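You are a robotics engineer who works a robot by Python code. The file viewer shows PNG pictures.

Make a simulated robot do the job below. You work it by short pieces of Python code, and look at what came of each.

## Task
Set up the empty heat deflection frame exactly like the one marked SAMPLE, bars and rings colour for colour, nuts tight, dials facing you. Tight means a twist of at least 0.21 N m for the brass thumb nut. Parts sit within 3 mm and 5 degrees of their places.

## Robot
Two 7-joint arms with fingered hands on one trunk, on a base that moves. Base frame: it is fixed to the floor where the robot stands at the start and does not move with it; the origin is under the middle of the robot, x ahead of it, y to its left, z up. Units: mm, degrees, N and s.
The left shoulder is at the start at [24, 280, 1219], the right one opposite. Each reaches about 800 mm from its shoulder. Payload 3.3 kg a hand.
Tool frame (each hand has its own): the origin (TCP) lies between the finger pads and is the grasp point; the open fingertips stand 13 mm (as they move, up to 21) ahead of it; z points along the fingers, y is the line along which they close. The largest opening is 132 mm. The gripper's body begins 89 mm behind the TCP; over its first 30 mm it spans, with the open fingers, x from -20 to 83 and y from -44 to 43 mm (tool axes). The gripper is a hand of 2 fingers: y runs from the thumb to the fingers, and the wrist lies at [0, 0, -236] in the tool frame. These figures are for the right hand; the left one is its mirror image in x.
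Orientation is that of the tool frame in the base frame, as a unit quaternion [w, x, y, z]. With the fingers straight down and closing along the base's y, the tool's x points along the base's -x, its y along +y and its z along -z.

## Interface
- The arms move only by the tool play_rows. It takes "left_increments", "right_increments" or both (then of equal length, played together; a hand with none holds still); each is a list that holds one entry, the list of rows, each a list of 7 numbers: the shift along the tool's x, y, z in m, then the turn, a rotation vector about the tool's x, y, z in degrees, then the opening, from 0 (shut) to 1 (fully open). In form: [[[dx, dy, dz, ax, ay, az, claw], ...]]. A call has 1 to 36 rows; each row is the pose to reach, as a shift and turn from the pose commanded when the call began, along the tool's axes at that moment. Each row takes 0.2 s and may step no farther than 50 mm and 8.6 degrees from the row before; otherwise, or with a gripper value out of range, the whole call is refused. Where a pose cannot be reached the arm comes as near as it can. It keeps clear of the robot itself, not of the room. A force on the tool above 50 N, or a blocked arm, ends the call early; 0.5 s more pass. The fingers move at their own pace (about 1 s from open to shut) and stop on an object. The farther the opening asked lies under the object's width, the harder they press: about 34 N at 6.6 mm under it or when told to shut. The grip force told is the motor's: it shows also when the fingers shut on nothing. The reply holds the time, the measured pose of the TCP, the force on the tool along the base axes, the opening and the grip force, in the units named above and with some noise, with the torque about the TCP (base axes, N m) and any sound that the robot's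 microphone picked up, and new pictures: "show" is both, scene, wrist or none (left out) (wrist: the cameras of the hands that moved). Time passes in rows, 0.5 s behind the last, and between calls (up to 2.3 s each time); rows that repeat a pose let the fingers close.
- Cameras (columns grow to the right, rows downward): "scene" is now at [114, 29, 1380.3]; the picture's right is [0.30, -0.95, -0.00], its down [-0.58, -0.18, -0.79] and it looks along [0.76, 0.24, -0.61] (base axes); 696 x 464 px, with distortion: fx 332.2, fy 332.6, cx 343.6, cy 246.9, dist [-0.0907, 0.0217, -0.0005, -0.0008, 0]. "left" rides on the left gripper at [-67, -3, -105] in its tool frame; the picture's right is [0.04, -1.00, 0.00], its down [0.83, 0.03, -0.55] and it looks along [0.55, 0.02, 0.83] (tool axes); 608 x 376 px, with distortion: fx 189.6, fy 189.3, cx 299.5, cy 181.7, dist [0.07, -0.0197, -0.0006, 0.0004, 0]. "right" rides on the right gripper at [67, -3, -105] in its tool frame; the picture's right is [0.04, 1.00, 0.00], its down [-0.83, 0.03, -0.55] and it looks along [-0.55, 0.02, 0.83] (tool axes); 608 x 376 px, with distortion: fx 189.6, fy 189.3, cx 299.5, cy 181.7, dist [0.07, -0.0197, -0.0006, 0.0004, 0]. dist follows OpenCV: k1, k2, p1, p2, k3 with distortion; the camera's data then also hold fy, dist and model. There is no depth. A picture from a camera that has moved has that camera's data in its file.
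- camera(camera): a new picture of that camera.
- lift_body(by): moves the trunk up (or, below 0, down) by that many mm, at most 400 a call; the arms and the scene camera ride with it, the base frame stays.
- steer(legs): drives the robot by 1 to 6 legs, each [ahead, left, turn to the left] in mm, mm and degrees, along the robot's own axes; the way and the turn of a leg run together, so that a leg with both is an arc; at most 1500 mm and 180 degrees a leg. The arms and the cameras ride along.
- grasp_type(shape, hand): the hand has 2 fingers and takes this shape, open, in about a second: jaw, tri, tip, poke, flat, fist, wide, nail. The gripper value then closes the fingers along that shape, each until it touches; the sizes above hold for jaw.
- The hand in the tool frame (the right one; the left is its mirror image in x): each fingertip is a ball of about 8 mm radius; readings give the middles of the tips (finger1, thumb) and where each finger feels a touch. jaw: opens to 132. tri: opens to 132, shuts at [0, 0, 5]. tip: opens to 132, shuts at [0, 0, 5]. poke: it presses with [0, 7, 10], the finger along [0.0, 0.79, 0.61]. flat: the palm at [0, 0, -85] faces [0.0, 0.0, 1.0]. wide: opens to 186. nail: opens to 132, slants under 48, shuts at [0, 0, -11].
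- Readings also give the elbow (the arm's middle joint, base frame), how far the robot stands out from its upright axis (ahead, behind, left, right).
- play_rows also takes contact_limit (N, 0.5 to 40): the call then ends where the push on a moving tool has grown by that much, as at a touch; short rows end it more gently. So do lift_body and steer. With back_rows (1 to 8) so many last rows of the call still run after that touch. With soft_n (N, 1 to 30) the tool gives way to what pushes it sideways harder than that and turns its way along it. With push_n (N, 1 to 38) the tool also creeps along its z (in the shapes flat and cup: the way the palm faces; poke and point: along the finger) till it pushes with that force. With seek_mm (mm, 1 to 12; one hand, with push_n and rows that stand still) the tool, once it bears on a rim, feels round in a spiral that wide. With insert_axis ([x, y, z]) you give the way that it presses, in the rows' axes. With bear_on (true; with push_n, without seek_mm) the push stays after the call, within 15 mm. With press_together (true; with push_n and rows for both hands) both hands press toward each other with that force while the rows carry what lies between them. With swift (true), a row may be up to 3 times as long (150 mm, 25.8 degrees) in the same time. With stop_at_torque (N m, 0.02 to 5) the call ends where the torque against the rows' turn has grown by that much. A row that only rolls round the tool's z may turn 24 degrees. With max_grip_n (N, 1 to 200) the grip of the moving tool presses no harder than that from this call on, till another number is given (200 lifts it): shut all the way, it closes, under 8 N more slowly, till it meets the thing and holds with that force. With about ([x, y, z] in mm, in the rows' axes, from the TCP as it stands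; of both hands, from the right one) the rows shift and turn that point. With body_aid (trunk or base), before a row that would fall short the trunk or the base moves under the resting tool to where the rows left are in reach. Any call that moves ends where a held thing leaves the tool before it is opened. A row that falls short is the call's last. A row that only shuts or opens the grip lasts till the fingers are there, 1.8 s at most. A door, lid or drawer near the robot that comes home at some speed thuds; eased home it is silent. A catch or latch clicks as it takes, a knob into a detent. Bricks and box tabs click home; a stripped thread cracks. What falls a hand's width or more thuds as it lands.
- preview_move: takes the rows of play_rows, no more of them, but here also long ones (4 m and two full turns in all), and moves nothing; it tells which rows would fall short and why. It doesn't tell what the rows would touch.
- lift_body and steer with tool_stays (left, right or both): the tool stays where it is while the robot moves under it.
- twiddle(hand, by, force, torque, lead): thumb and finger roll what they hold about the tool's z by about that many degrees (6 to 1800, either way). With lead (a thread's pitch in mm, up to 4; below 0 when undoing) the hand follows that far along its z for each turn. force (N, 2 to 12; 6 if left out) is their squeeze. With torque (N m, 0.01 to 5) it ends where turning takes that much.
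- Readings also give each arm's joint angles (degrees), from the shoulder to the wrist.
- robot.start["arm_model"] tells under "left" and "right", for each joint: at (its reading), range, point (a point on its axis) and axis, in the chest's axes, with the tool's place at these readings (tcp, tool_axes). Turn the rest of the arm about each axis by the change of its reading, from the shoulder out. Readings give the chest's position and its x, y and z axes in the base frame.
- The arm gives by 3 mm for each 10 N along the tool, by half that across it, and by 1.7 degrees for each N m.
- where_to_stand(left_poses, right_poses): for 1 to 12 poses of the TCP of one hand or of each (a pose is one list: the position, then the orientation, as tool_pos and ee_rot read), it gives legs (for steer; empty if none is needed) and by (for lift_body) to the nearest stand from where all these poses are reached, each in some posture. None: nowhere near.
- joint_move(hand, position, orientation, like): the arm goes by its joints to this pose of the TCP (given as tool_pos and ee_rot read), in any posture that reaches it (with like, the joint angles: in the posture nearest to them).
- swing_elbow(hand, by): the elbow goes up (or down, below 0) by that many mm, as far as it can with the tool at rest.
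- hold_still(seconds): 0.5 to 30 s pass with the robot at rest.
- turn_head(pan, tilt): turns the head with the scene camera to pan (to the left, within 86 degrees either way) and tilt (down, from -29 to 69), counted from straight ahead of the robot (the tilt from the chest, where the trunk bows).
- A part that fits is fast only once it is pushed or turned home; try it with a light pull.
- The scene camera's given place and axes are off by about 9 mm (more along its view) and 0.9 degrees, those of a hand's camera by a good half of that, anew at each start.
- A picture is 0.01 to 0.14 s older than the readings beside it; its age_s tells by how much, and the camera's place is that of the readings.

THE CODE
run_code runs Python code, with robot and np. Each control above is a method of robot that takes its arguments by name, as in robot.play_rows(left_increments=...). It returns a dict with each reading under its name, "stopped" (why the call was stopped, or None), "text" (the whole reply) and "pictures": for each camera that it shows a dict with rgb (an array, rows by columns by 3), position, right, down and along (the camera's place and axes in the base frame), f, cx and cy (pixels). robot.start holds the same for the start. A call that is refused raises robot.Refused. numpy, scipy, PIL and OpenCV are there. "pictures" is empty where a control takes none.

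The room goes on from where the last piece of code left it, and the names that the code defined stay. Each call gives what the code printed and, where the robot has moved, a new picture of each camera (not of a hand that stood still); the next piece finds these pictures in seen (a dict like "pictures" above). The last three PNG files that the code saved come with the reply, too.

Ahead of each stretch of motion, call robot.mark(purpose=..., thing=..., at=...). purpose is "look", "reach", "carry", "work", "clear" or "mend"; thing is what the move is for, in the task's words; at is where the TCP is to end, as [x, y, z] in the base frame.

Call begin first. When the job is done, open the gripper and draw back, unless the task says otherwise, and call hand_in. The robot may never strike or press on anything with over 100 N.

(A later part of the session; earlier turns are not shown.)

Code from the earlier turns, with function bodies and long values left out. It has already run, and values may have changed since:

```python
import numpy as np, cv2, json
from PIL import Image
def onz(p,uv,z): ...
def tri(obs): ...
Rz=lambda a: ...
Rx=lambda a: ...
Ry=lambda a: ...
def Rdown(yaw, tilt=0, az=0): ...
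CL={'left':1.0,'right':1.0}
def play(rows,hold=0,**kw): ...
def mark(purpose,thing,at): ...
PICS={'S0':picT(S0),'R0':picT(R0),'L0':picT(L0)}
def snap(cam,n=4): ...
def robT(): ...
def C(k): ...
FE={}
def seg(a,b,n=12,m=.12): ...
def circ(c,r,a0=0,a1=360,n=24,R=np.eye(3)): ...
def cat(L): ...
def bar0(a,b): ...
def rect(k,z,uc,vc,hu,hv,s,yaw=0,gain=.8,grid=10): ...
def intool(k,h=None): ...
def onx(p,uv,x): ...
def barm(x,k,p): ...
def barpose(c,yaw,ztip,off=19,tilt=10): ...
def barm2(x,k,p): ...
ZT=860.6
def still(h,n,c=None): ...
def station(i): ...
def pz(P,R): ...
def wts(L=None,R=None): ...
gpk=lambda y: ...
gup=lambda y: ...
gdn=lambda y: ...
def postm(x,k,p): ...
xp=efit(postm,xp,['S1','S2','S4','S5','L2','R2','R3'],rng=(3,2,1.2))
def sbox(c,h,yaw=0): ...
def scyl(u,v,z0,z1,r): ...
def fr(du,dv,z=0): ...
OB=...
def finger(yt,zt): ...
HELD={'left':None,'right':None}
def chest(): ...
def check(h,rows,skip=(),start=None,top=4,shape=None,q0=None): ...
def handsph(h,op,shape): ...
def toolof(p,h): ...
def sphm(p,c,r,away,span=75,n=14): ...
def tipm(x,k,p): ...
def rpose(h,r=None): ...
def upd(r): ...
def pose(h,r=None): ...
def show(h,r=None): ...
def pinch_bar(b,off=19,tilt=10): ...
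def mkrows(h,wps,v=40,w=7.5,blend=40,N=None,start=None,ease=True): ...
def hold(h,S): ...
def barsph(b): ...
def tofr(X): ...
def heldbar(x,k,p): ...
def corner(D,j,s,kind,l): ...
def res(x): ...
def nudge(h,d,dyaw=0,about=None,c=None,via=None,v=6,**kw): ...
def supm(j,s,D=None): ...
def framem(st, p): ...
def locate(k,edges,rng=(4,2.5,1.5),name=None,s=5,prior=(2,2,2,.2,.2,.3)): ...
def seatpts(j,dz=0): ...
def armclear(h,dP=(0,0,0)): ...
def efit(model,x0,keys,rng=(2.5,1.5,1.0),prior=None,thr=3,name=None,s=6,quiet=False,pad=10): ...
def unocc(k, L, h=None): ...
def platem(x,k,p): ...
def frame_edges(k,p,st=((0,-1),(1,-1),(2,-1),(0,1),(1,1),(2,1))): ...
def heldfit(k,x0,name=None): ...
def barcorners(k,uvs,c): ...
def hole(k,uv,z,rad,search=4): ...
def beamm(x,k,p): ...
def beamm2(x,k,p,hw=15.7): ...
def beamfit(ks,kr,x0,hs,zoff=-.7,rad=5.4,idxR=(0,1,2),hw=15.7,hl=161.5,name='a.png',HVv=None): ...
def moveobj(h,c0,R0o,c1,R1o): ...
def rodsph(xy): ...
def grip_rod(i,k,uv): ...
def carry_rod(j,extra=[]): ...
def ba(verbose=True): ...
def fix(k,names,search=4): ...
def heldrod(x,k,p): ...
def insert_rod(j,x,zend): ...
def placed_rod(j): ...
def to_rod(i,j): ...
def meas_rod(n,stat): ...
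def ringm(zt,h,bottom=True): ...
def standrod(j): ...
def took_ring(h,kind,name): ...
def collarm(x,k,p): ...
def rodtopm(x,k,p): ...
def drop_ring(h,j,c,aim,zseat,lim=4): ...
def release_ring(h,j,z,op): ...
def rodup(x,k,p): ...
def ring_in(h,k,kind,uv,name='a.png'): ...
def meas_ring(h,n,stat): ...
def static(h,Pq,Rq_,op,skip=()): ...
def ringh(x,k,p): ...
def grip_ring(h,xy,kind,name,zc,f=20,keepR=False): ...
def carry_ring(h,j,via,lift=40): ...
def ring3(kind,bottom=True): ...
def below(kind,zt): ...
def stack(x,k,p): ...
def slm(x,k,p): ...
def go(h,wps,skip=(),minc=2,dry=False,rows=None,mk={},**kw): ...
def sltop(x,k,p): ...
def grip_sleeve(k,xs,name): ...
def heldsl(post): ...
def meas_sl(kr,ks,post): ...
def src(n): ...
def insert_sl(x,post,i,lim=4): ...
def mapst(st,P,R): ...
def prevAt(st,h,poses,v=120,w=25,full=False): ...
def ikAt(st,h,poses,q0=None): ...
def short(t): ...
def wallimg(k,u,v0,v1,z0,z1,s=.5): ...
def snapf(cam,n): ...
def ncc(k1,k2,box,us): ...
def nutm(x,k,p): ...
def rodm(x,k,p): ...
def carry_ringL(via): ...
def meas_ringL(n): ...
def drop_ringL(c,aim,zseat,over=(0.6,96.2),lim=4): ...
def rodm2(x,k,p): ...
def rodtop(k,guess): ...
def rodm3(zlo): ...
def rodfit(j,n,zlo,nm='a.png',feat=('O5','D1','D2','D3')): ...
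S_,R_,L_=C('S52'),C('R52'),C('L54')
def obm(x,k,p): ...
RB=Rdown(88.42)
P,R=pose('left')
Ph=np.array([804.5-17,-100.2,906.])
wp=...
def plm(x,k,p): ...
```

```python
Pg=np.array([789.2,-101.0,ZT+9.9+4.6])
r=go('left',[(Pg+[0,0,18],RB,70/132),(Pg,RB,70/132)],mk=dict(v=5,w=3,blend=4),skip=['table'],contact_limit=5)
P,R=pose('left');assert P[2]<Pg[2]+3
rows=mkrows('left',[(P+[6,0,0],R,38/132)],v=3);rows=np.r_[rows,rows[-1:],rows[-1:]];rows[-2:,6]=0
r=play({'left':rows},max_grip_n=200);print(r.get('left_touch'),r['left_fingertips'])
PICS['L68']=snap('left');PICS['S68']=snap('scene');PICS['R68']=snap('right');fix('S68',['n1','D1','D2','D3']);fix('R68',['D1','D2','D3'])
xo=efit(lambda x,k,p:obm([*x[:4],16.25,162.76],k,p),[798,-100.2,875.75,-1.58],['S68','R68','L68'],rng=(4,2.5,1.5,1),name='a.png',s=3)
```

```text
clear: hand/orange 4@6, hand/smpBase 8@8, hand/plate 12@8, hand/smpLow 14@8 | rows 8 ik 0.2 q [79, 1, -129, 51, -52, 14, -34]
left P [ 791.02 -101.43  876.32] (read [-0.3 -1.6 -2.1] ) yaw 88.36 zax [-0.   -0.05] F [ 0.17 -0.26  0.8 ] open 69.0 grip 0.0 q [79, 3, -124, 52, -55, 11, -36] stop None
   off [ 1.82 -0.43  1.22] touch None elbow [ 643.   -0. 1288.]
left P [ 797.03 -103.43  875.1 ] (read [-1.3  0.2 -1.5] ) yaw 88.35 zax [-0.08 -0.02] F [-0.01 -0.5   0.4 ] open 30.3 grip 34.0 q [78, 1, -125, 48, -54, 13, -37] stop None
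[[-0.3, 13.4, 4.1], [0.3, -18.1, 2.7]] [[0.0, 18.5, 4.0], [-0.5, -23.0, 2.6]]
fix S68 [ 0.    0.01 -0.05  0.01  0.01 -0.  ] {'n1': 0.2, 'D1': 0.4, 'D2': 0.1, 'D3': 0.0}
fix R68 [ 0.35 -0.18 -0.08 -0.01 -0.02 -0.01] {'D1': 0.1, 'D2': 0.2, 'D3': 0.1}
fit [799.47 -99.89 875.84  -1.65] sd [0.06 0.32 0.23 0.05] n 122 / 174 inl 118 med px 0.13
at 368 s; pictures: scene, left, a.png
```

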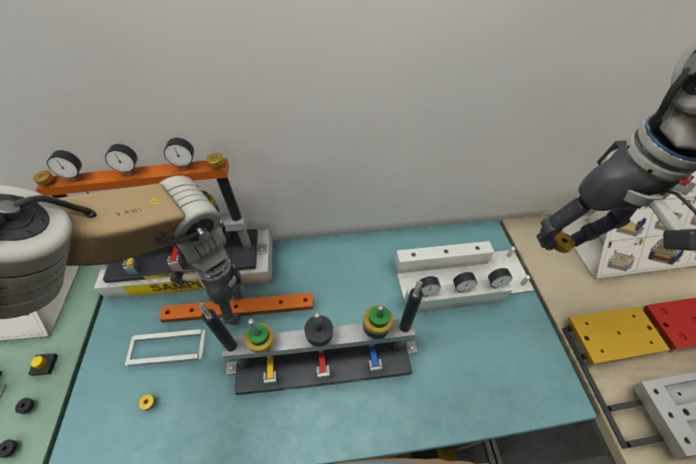

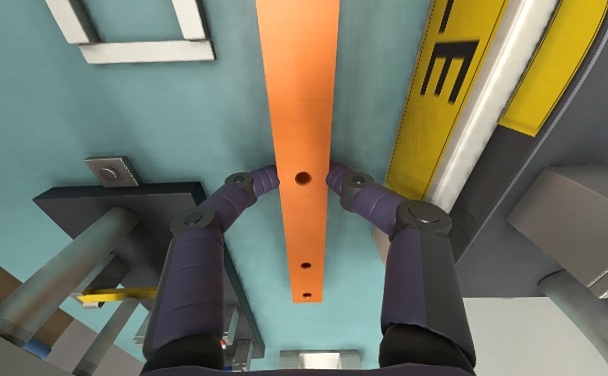

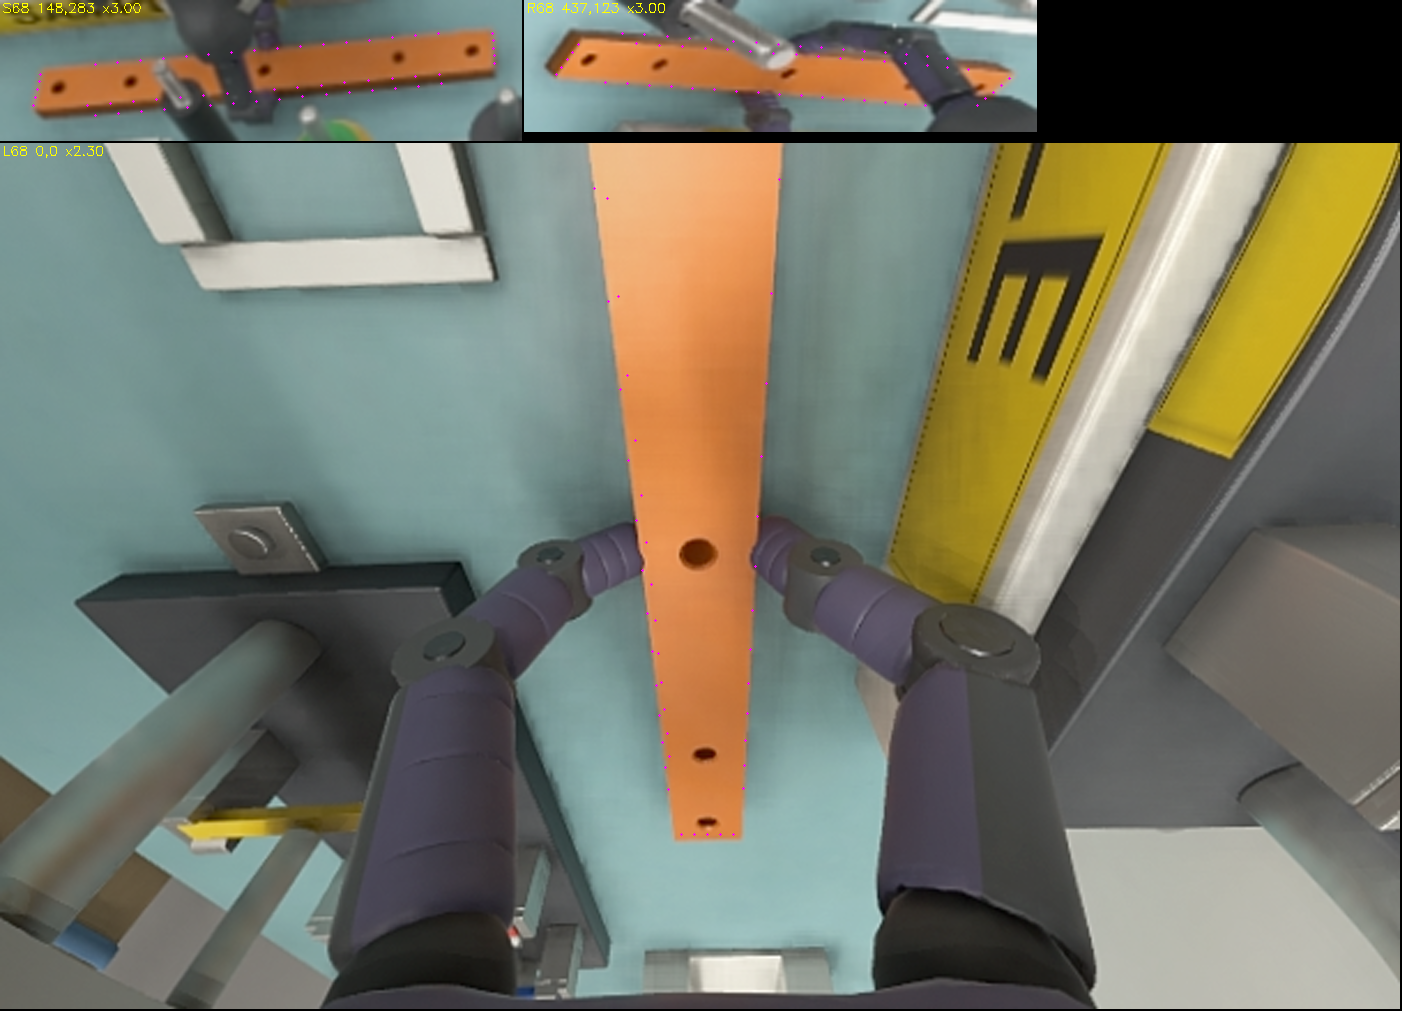

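```python
OB.pop('orange');P,R=pose('left');c0=np.array([xo[0],xo[1],xo[2]]);Q0=Rz(xo[3])
hold('left',[c0+Q0@[a,b,-7.6,]  for a in (-8.6,8.6) for b in np.linspace(-155,155,32)] and [[*(c0+Q0@[a,b,-7.6]),7.7] for a in (-8.6,8.6) for b in np.linspace(-155,155,32)])
PC=(xp[:2]+xp[2:4])/2;PY=np.degrees(np.arctan2(-(xp[0]-xp[2]),xp[1]-xp[3]));print(PC,PY,np.linalg.norm(xp[:2]-xp[2:4]))
Ph,Rh=moveobj('left',c0,Q0,[*PC,1116+10+15.2],Rz(PY));BIN=(R.T@(c0-P),R.T@Q0)
mark('carry','orange beam',Ph)
wp=[(P+[-4,0,25],R,0,8),(P+[-12,0,120],R,0,30),(np.array([775,-150,1150.]),R,0,35),(Ph+[25,30,18],Rh,0,30),(Ph,Rh,0,12)]
r=go('left',wp,mk=dict(blend=30),skip=['table'],hold=2);print(r.get('left_mean force'),r['left_torque'])
PICS['L69']=snap('left');PICS['S69']=snap('scene');PICS['R69']=snap('right');fix('S69',['n1','D1','D2','D3']);fix('R69',['D1','D2','D3'])
```

```text
[ 668.75 -271.15] -1.1940509493915599 294.2275381435244
clear: hand/smpBase 10@1, held/post1 11@22, held/post0 11@22, hand/smpLow 13@1 | rows 22 ik 0.2 q [111, -10, -96, 86, -82, 21, 5]
left P [ 666.02 -273.11 1141.11] (read [ 0.1  0.5 -1.1] ) yaw 89.02 zax [ 0.21 -0.05] F [-0.13  0.48 -5.  ] open 29.8 grip 34.0 q [118, -10, -105, 91, -69, 27, 11] stop None
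   off [-0.32  1.59  0.65] touch [[-0.5, 14.2, 4.4], [0.0, -17.7, 2.6]] elbow [ 614.  -71. 1494.]
[-0.02, 0.17, -4.31] [0.0, 0.0, 0.02]
fix S69 [ 0.01  0.02 -0.03  0.01  0.    0.  ] {'n1': 0.1, 'D1': 0.5, 'D2': 0.1, 'D3': 0.2}
fix R69 [ 0.32 -0.15 -0.1  -0.01 -0.02 -0.01] {'D1': 0.1, 'D2': 0.2, 'D3': 0.1}
at 373 s; pictures: scene, left
```

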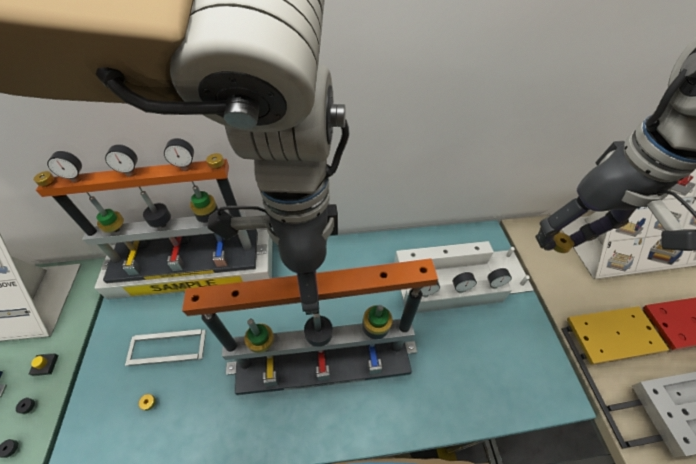

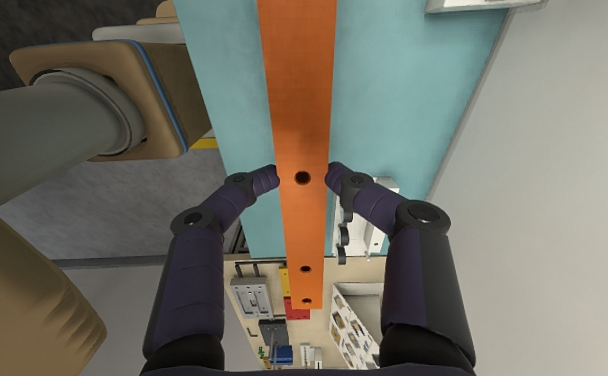

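```python
HVO=[147.15,95.3,0,-95.3,-147.15]
def Rb(x):return Rz(x[3])@Rx(x[4])@Ry(x[5])
def obm6(x,k,p):
    c=np.array(x[:3]);Q=Rb(x);hw,hl,T=16.25,162.76,15.2;f=lambda a,b,z=0:c+Q@[a,b,z]
    if k[0]=='S':
        L=[seg(f(hw,-hl),f(hw,-25),10),seg(f(hw,35),f(hw,hl),10),seg(f(-hw,-hl),f(-hw,-25),10),seg(f(-hw,35),f(-hw,hl),10),seg(f(-hw,-hl,-T),f(-hw,-25,-T),10),seg(f(-hw,35,-T),f(-hw,hl,-T),10),seg(f(-hw,hl),f(hw,hl),6),seg(f(-hw,-hl),f(hw,-hl),6)]
        return L+[circ(f(0,HVO[i]),x[9] if i in (0,4) else x[10],n=8,R=Q) for i in (0,1,3,4)]
    if k[0]=='R':
        return [seg(f(hw,-hl),f(hw,-30),14),seg(f(-hw,-hl,-T),f(-hw,-30,-T),14),seg(f(-hw,-hl),f(hw,-hl),8),seg(f(-hw,-hl,-T),f(hw,-hl,-T),8),seg(f(hw,-hl),f(hw,-hl,-T),4),seg(f(-hw,-hl),f(-hw,-hl,-T),4)]+[circ(f(0,HVO[i]),x[9] if i in (0,4) else x[10],n=8,R=Q) for i in (3,4)]
    L=[seg(f(a,-hl),f(a,-15),12) for a in (hw,-hw)]+[seg(f(a,15),f(a,80),8) for a in (hw,-hw)]+[seg(f(-hw,-hl),f(hw,-hl),6)]+[circ(f(0,HVO[i]),x[9] if i in (0,4) else x[10],n=8,R=Q) for i in (2,3,4)]
    return [(X-x[6:9],T_) for X,T_ in L]
def beam6(n,x0):
    x=efit(obm6,list(x0[:6])+[0,0,0,5,4.5],['S%d'%n,'R%d'%n,'L%d'%n],rng=(5,3,2,1.2),prior=[5,5,5,2,3,2,1,1,1,1,1],name='a.png',s=4)
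    for i,pp in ((0,xp[:2]),(4,xp[2:4])):print('hole bottom minus post',x[:3]+Rb(x)@[0,HVO[i],-15.2]-[*pp,0])
    return x
P,R=pose('left');xb=beam6(69,[*(P+R@BIN[0]),-1.1,-1.8,0])
```

```text
fit [ 668.11 -271.18 1142.27   -1.18   -2.48    0.7     0.06    0.36    0.14    4.56    4.37] sd [0.14 0.15 0.22 0.04 0.06 0.47 0.15 0.32 0.28 0.14 0.09] n 216 / 242 inl 188 med px 0.23
hole bottom minus post [  -0.88   -0.78 1120.72]
hole bottom minus post [  -0.8    -0.58 1133.45]
at 373 s; pictures: a.png
```

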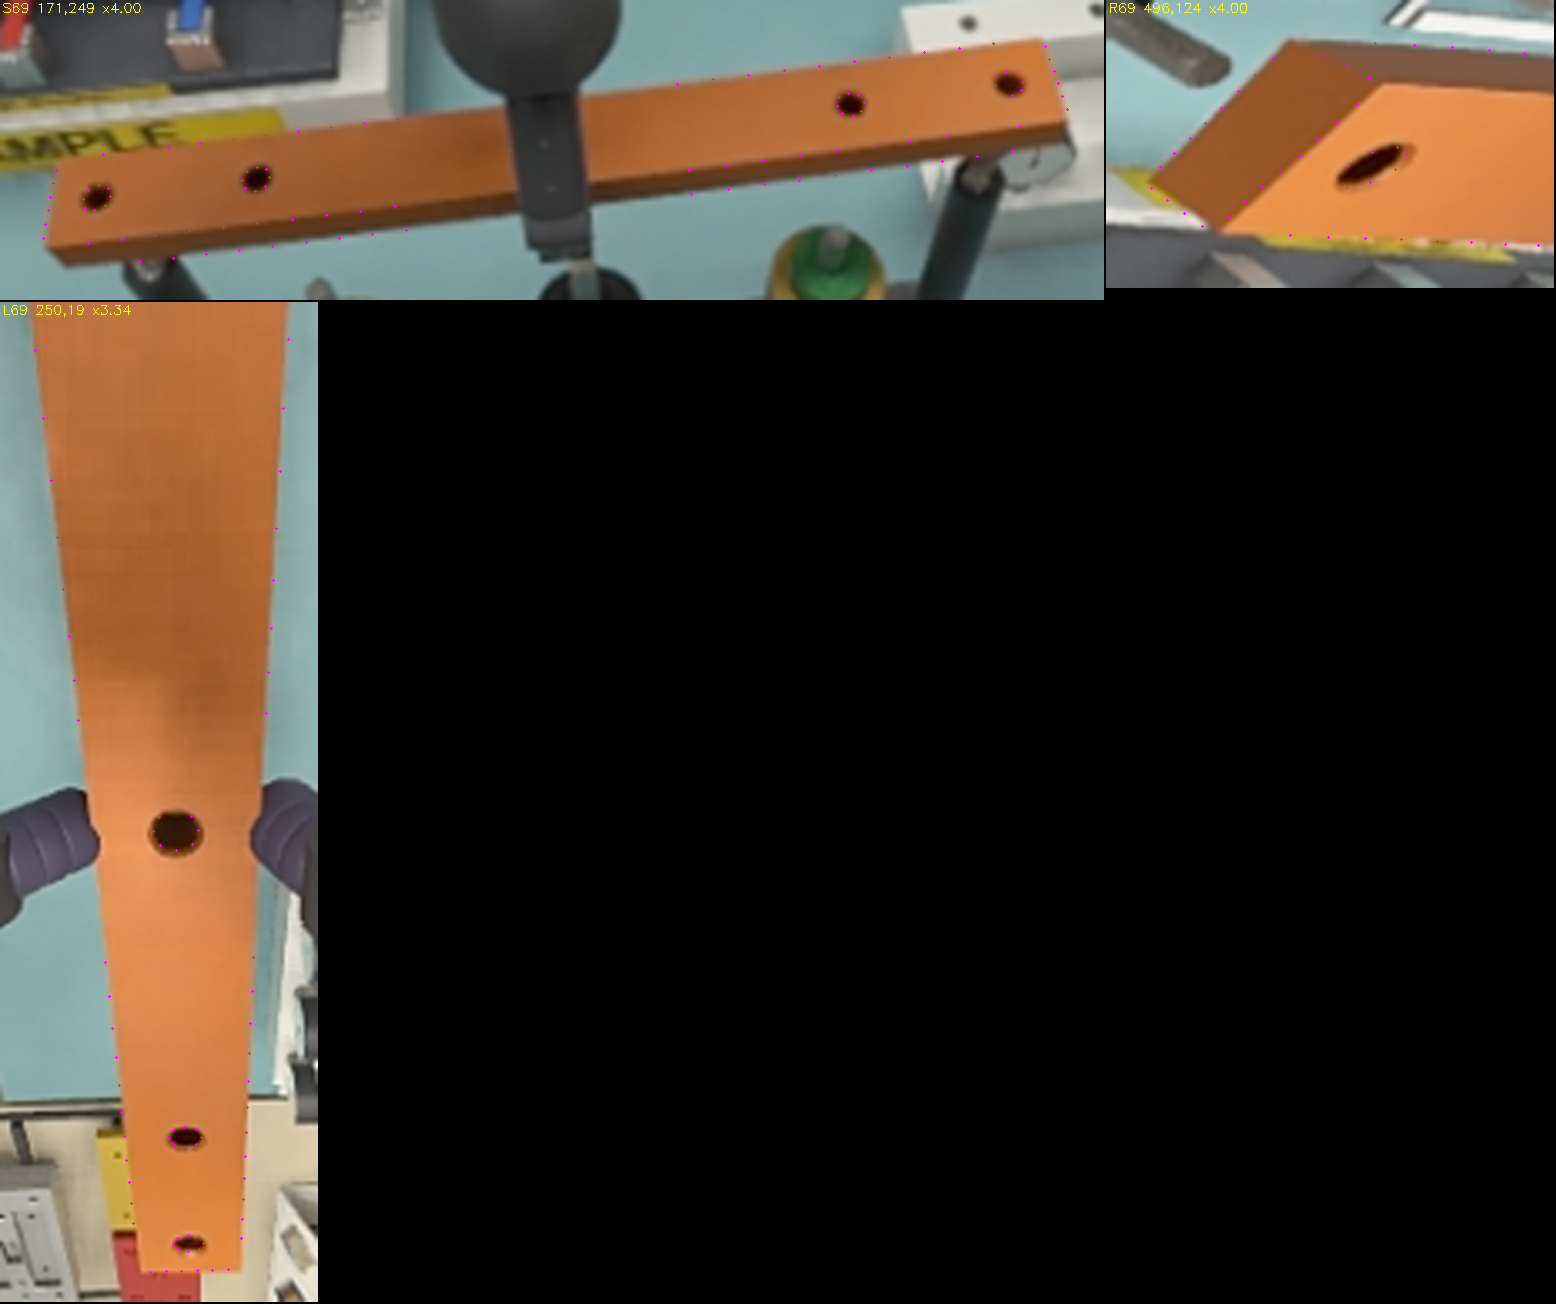

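```python
P1,R1=moveobj('left',xb[:3],Rb(xb),[*PC,1120.5+15.2],Rz(PY)@Rx(.2))
r=go('left',[(P1,R1,0)],mk=dict(v=3,w=1,blend=1),skip=['post0','post1'],hold=1)
PICS['L70']=snap('left');PICS['S70']=snap('scene');PICS['R70']=snap('right');fix('S70',['n1','D1','D2','D3']);fix('R70',['D1','D2','D3'])
xb=beam6(70,[*PC,1135.7,PY,0,0])
```

```text
clear: held/SL1 27@4, held/SL0 42@4, held/R2 55@4, held/R1 59@4 | rows 4 ik 0.1 q [118, -13, -107, 87, -70, 28, 10]
left P [ 665.05 -273.36 1134.29] (read [ 0.9  0.8 -0.9] ) yaw 88.8 zax [0.67 2.53] F [-0.57 -0.57 -4.4 ] open 29.8 grip 33.5 q [118, -13, -106, 89, -70, 27, 11] stop None
   off [-1.62 -0.33 -0.13] touch [[0.5, 13.8, 4.4], [-0.6, -17.3, 2.6]] elbow [ 607.  -85. 1488.]
fix S70 [ 0.02  0.01 -0.03  0.   -0.   -0.  ] {'n1': 0.2, 'D1': 2.3, 'D2': 0.1, 'D3': 0.1}
fix R70 [ 0.27 -0.17 -0.1  -0.01 -0.01 -0.01] {'D1': 0.1, 'D2': 0.2, 'D3': 0.1}
fit [ 667.89 -271.34 1135.44   -1.35    0.08    0.1     0.83    0.64    0.42    4.8     4.42] sd [0.12 0.14 0.19 0.03 0.06 0.43 0.14 0.28 0.28 0.13 0.09] n 221 / 242 inl 197 med px 0.19
hole bottom minus post [  -0.5    -0.14 1120.44]
hole bottom minus post [  -1.29   -0.2  1120.03]
at 375 s; pictures: scene, left, a.png
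```

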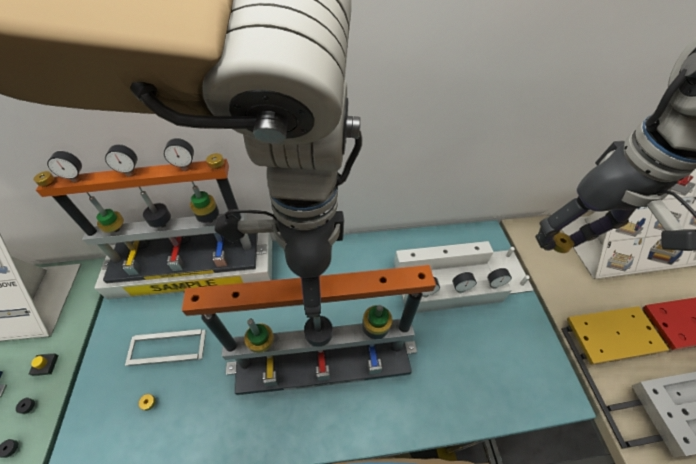

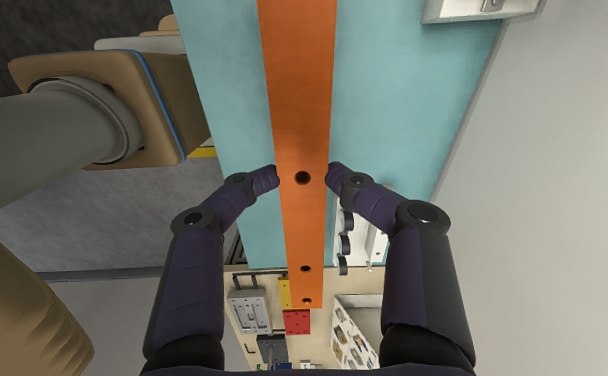

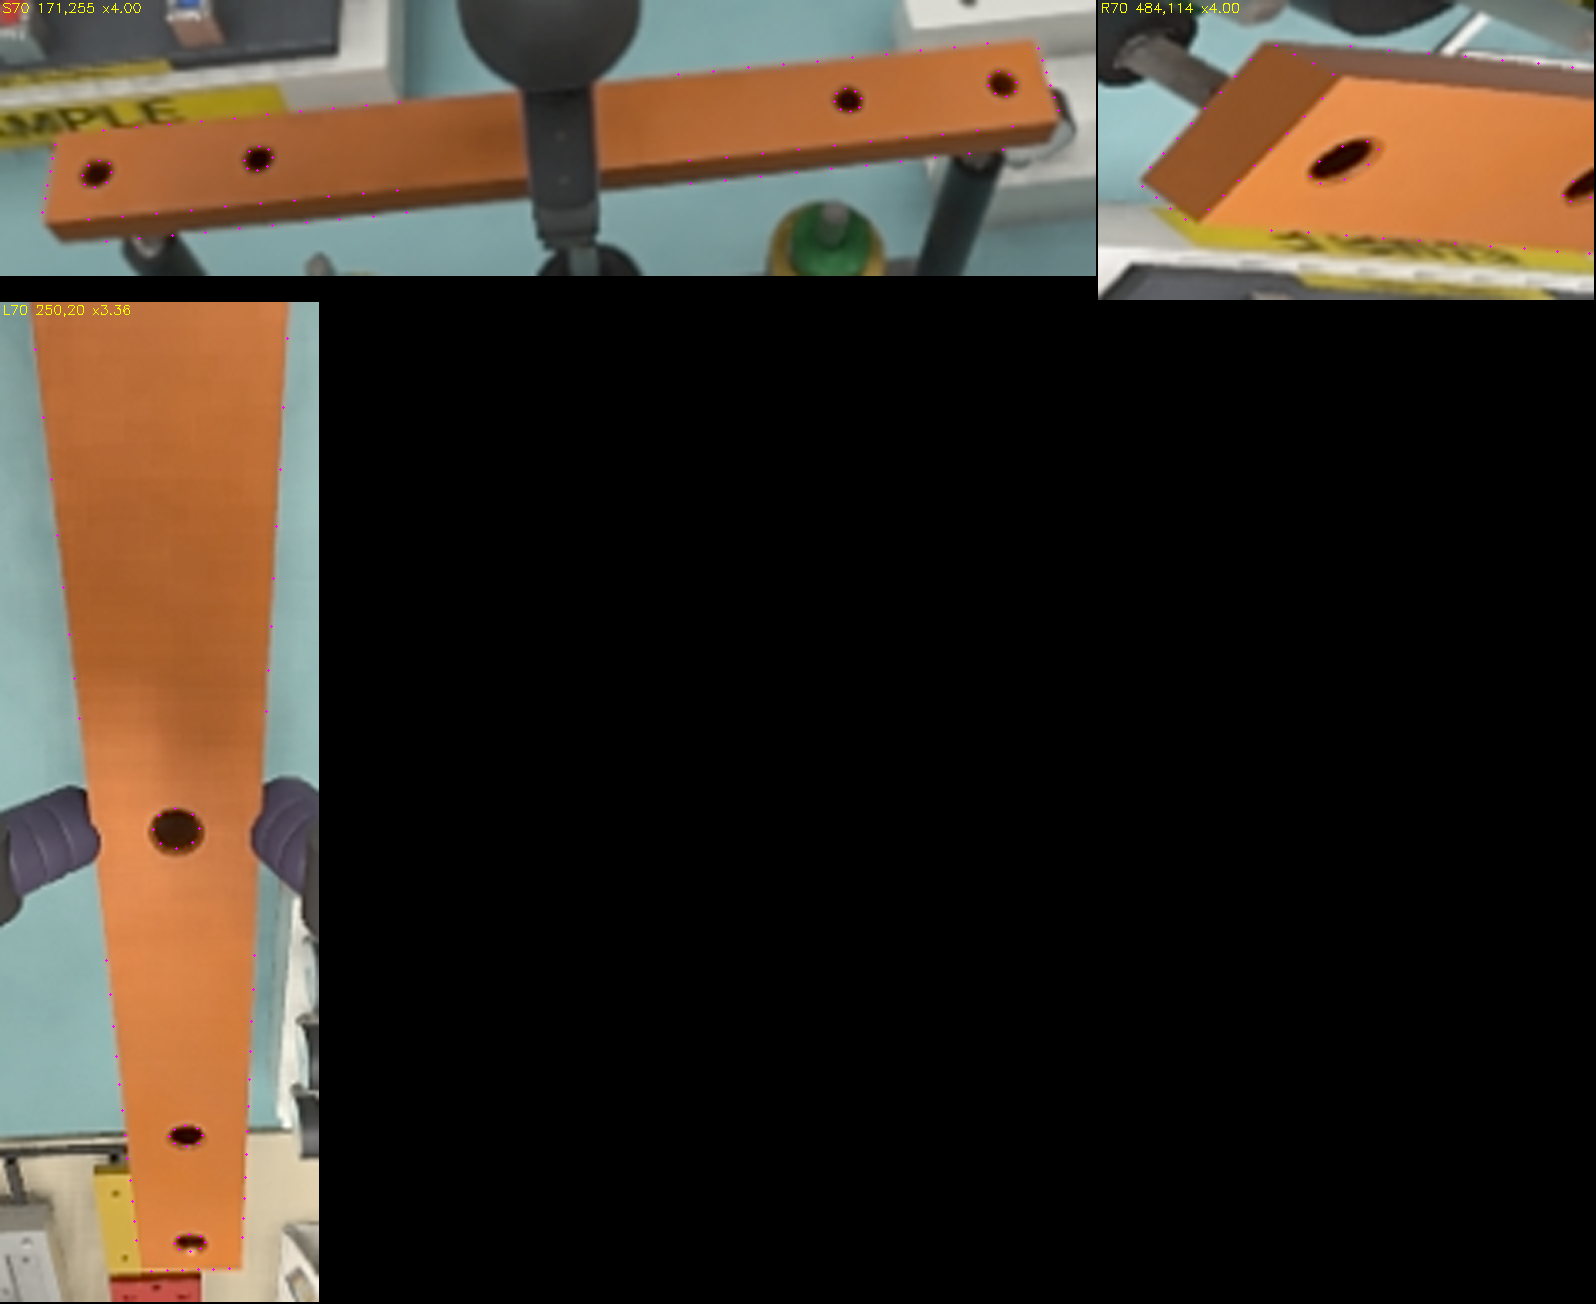

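```python
P1,R1=moveobj('left',xb[:3],Rb(xb),[*PC,1117+15.2],Rz(PY))
r=go('left',[(P1,R1,0),(P1-[0,0,7],R1,0)],mk=dict(v=2.5,w=1,blend=1),skip=['post0','post1'],contact_limit=4)
PICS['L71']=snap('left');PICS['S71']=snap('scene');PICS['R71']=snap('right');fix('S71',['n1','D2','D3']);fix('R71',['D1','D2','D3'])
xb=beam6(71,[*PC,1125.2,PY,0,0])
```

```text
clear: held/SL1 17@6, held/SL0 31@6, held/R2 45@6, held/R1 49@6 | rows 6 ik 0.1 q [117, -13, -108, 88, -69, 26, 10]
left P [ 667.73 -272.46 1124.94] (read [-0.8 -0.8 -1.4] ) yaw 88.91 zax [0.67 2.59] F [-0.11  0.34 -4.1 ] open 29.8 grip 33.8 q [117, -13, -107, 88, -70, 26, 11] stop None
   off [1.8  0.72 0.88] touch [[0.2, 14.3, 3.9], [-0.4, -17.2, 2.8]] elbow [ 613.  -87. 1480.]
fix S71 [ 0.02  0.   -0.01 -0.   -0.01  0.  ] {'n1': 0.1, 'D2': 0.2, 'D3': 0.1}
fix R71 [ 0.35 -0.17 -0.15 -0.01 -0.02 -0.01] {'D1': 0.1, 'D2': 0.2, 'D3': 0.1}
fit [ 669.   -270.87 1125.5    -1.12   -0.62    0.35   -0.66    0.22   -0.25    4.55    4.35] sd [0.13 0.15 0.22 0.04 0.08 0.48 0.14 0.36 0.29 0.18 0.11] n 231 / 242 inl 195 med px 0.22
hole bottom minus post [  -0.03    0.15 1108.71]
hole bottom minus post [   0.33    0.08 1111.89]
at 376 s; pictures: scene, left, a.png
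```

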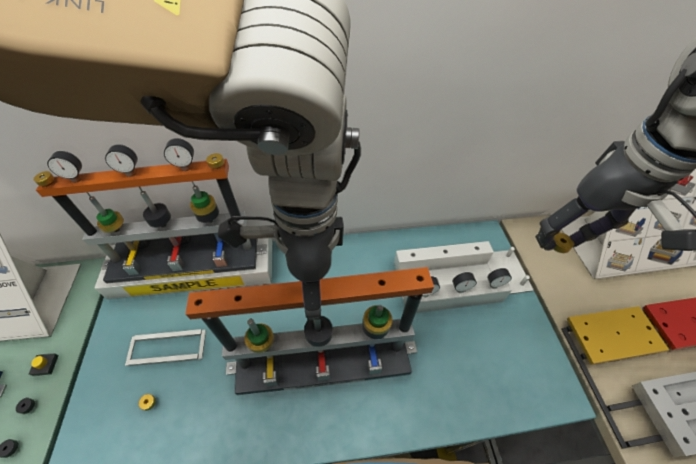

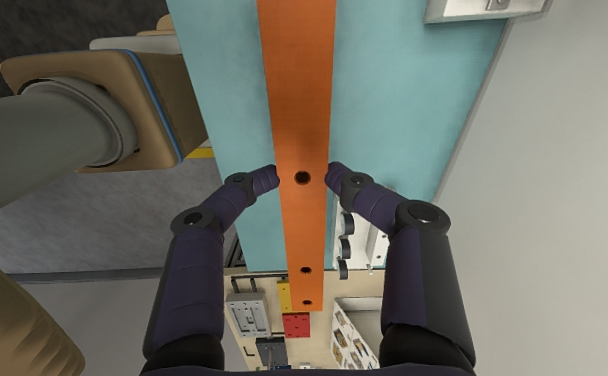

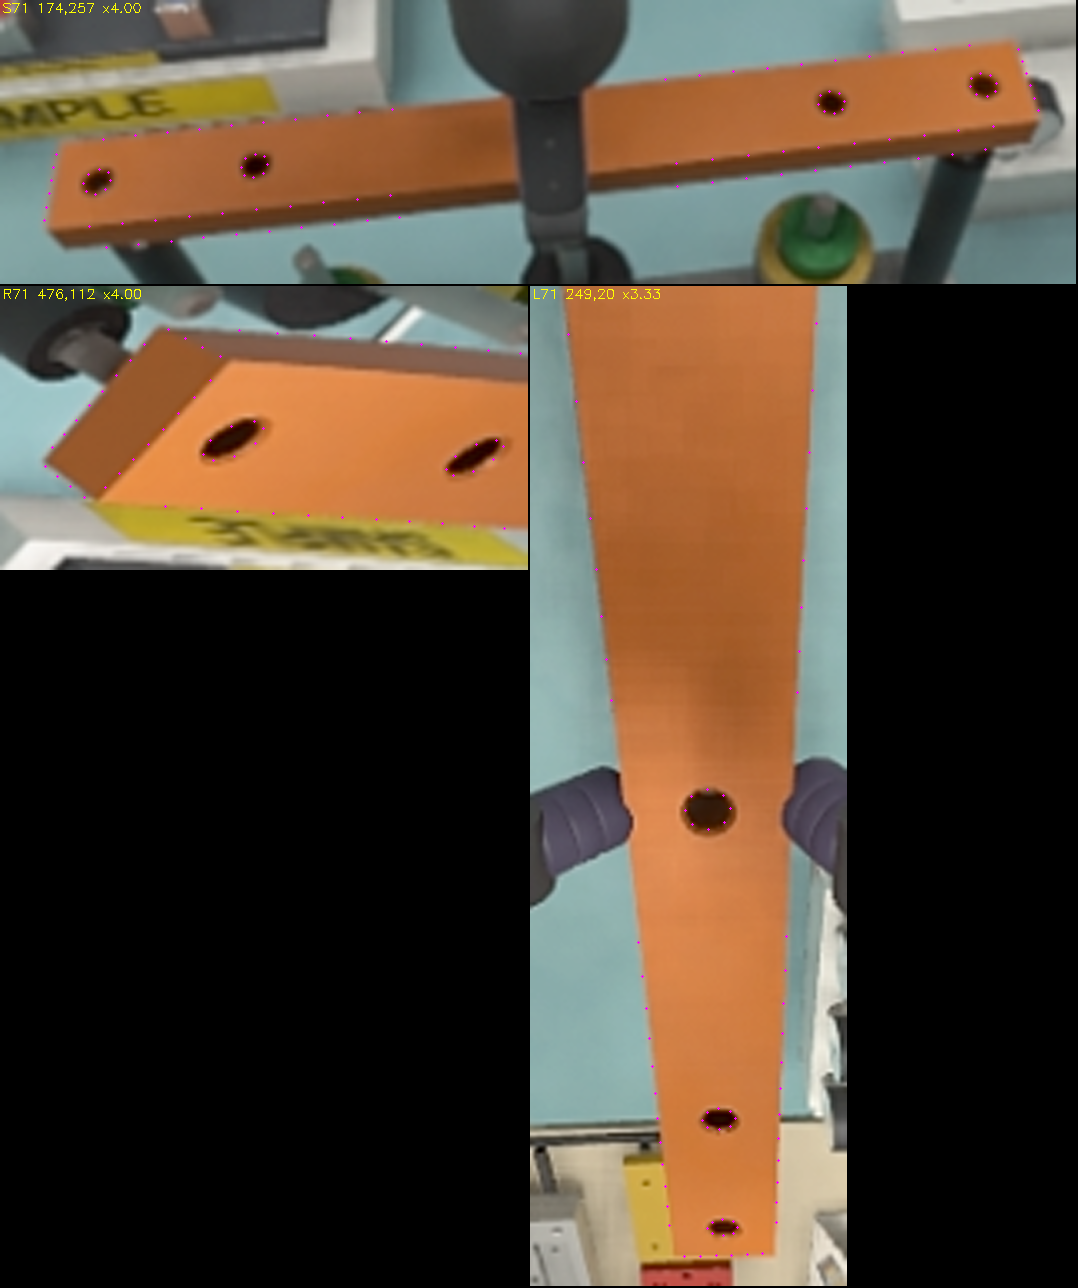

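```python
P1,R1=moveobj('left',xb[:3],Rb(xb),[xb[0]-.2,xb[1]-.1,xb[2]-5],Rz(xb[3])@Ry(xb[5]))
zt=xb[2]-5
r=go('left',[(P1,R1,0,3),(P1+[0,0,1104-zt],R1,0,4),(P1+[0,0,1096.5-zt],R1,0,2)],mk=dict(w=1,blend=1),skip=['post0','post1',('held','SL0'),('held','SL1')],contact_limit=8)
PICS['L72']=snap('left');PICS['S72']=snap('scene');PICS['R72']=snap('right');fix('S72',['n1','D2','D3']);fix('R72',['D1','D2','D3'])
xb=beam6(72,[*PC,pose('left')[0][2]+.6,PY,0,0])
```

```text
clear: held/R2 16@11, held/R1 21@11, hand/R1 27@11, held/R0 28@11 | rows 11 ik 0.1 q [113, -15, -111, 86, -68, 24, 10]
left P [ 667.44 -273.04 1100.32] (read [-0.9 -0.2 -0.9] ) yaw 88.94 zax [1.25 3.05] F [-0.66  0.78 -3.3 ] open 29.9 grip 33.6 q [114, -14, -109, 88, -69, 23, 12] stop stopped in row 11 (left hand): the force on the tool changed by as much as was asked; the commanded pose now lies on the row's line, as far along as the tool got
   off [-0.09 -0.48  4.4 ] touch [[-0.6, 13.6, 4.5], [0.2, -18.1, 3.3]] elbow [ 612.  -92. 1470.]
fix S72 [ 0.02  0.   -0.01  0.   -0.01 -0.  ] {'n1': 0.1, 'D2': 0.1, 'D3': 0.1}
fix R72 [ 0.37 -0.21 -0.13 -0.01 -0.02 -0.01] {'D1': 0.2, 'D2': 0.2, 'D3': 0.1}
fit [ 669.07 -271.06 1101.65   -1.23   -0.2     0.33   -0.45    0.54    0.5     5.61    4.4 ] sd [0.14 0.16 0.24 0.04 0.07 0.47 0.15 0.29 0.29 0.13 0.1 ] n 236 / 242 inl 207 med px 0.21
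hole bottom minus post [   0.31    0.07 1085.93]
hole bottom minus post [   0.14    0.01 1086.96]
at 379 s; pictures: scene, left, a.png
```

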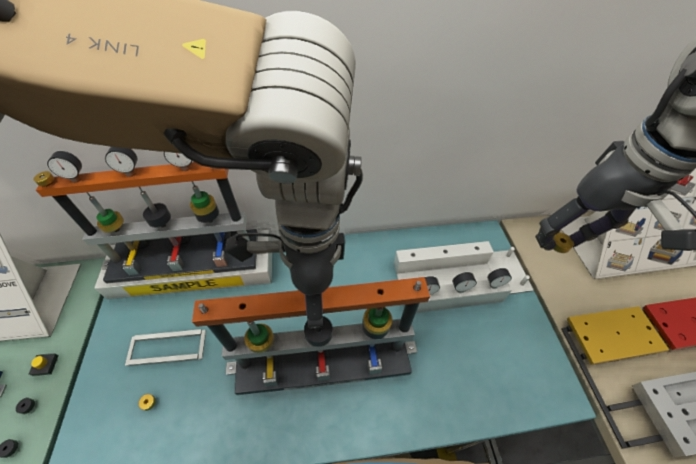

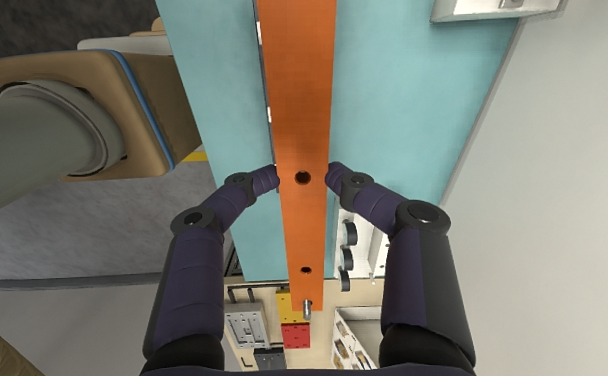

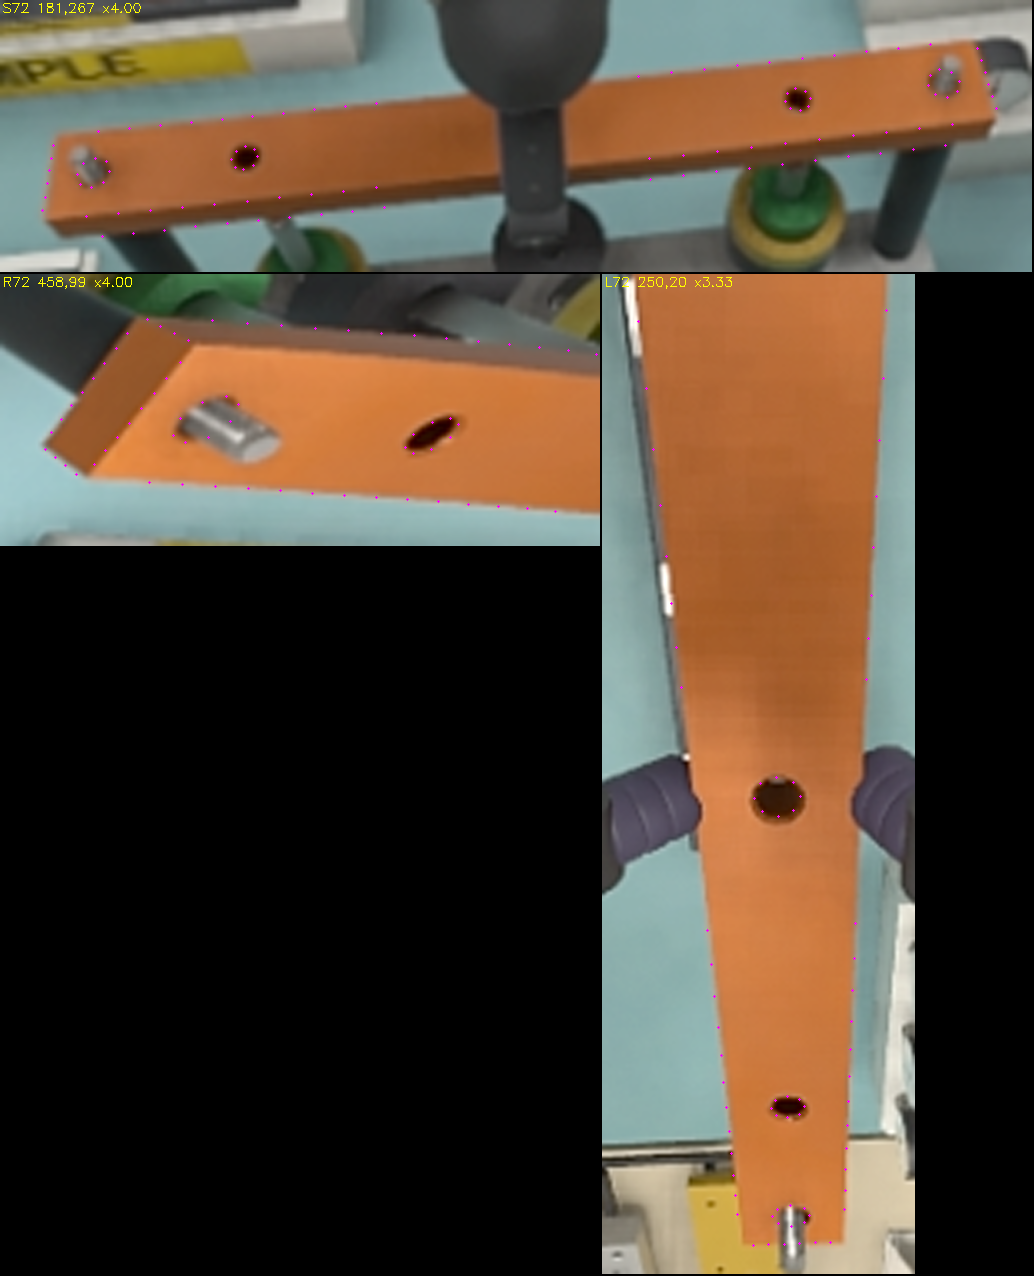

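```python
P,R=pose('left')
r=go('left',[(P-[0,0,2.2],R,0)],mk=dict(v=2,w=1,blend=1),skip=['post0','post1',('held','SL0'),('held','SL1')]);
mark('clear','orange beam',P+[0,0,50])
r=upd(robot.grasp_type(shape='tip',hand='left'));CL['left']=1.0;HELD['left']=None;show('left')
OB['orange']=sbox([*PC,1093],[16.25,162.8,7.8],PY)
PICS['L73']=snap('left');PICS['S73']=snap('scene');PICS['R73']=snap('right');fix('S73',['n1','D2','D3']);fix('R73',['D1','D2','D3'])
xb=beam6(73,[*PC,1100.5,PY,0,0])
def poly(c,r,ph,n=12):return [seg(c+r/np.cos(np.pi/n)*np.array([np.cos(a-np.pi/n),np.sin(a-np.pi/n),0]),c+r/np.cos(np.pi/n)*np.array([np.cos(a+np.pi/n),np.sin(a+np.pi/n),0]),3,.2) for a in np.radians(ph+np.arange(n)*360/n)]
Image.fromarray(np.hstack([rect(k,875,*FE['n1'][:2],20,20,14) for k in ('L56','Gg1')])).save('b.png')
```

```text
clear: held/R2 18@3, held/R1 23@3, hand/R1 29@3, held/R0 30@3 | rows 3 ik 0.1 q [113, -15, -110, 87, -68, 23, 10]
left P [ 668.65 -271.59 1099.12] (read [-1.6 -1.  -0.4] ) yaw 88.97 zax [1.14 3.05] F [-0.94  0.74  2.7 ] open 29.9 grip 34.6 q [114, -15, -109, 88, -69, 23, 12] stop None
   off [1.21 1.45 1.  ] touch [[1.3, 14.0, 4.1], [-0.3, -18.1, 2.5]] elbow [ 618.  -91. 1465.]
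left P [ 668.39 -272.25 1098.09] (read [-0.2 -1.4 -3. ] ) yaw 88.99 zax [1.22 2.99] F [ 0.13 -0.48 -0.1 ] open 122.6 grip 0.2 q [113, -15, -109, 88, -68, 23, 12] stop None
fix S73 [ 0.05 -0.01 -0.01 -0.01 -0.02 -0.  ] {'n1': 0.2, 'D2': 0.2, 'D3': 0.1}
fix R73 [ 0.48 -0.24 -0.09 -0.02 -0.02 -0.01] {'D1': 0.2, 'D2': 0.2, 'D3': 0.1}
fit [ 669.15 -271.07 1101.73   -1.17   -0.14    1.25   -0.91   -0.47   -0.31    5.57    4.39] sd [0.14 0.16 0.25 0.04 0.08 0.47 0.15 0.37 0.32 0.15 0.12] n 236 / 242 inl 197 med px 0.23
hole bottom minus post [   0.01    0.09 1086.18]
hole bottom minus post [   0.12    0.01 1086.88]
at 381 s; pictures: scene, left, a.png, b.png
```

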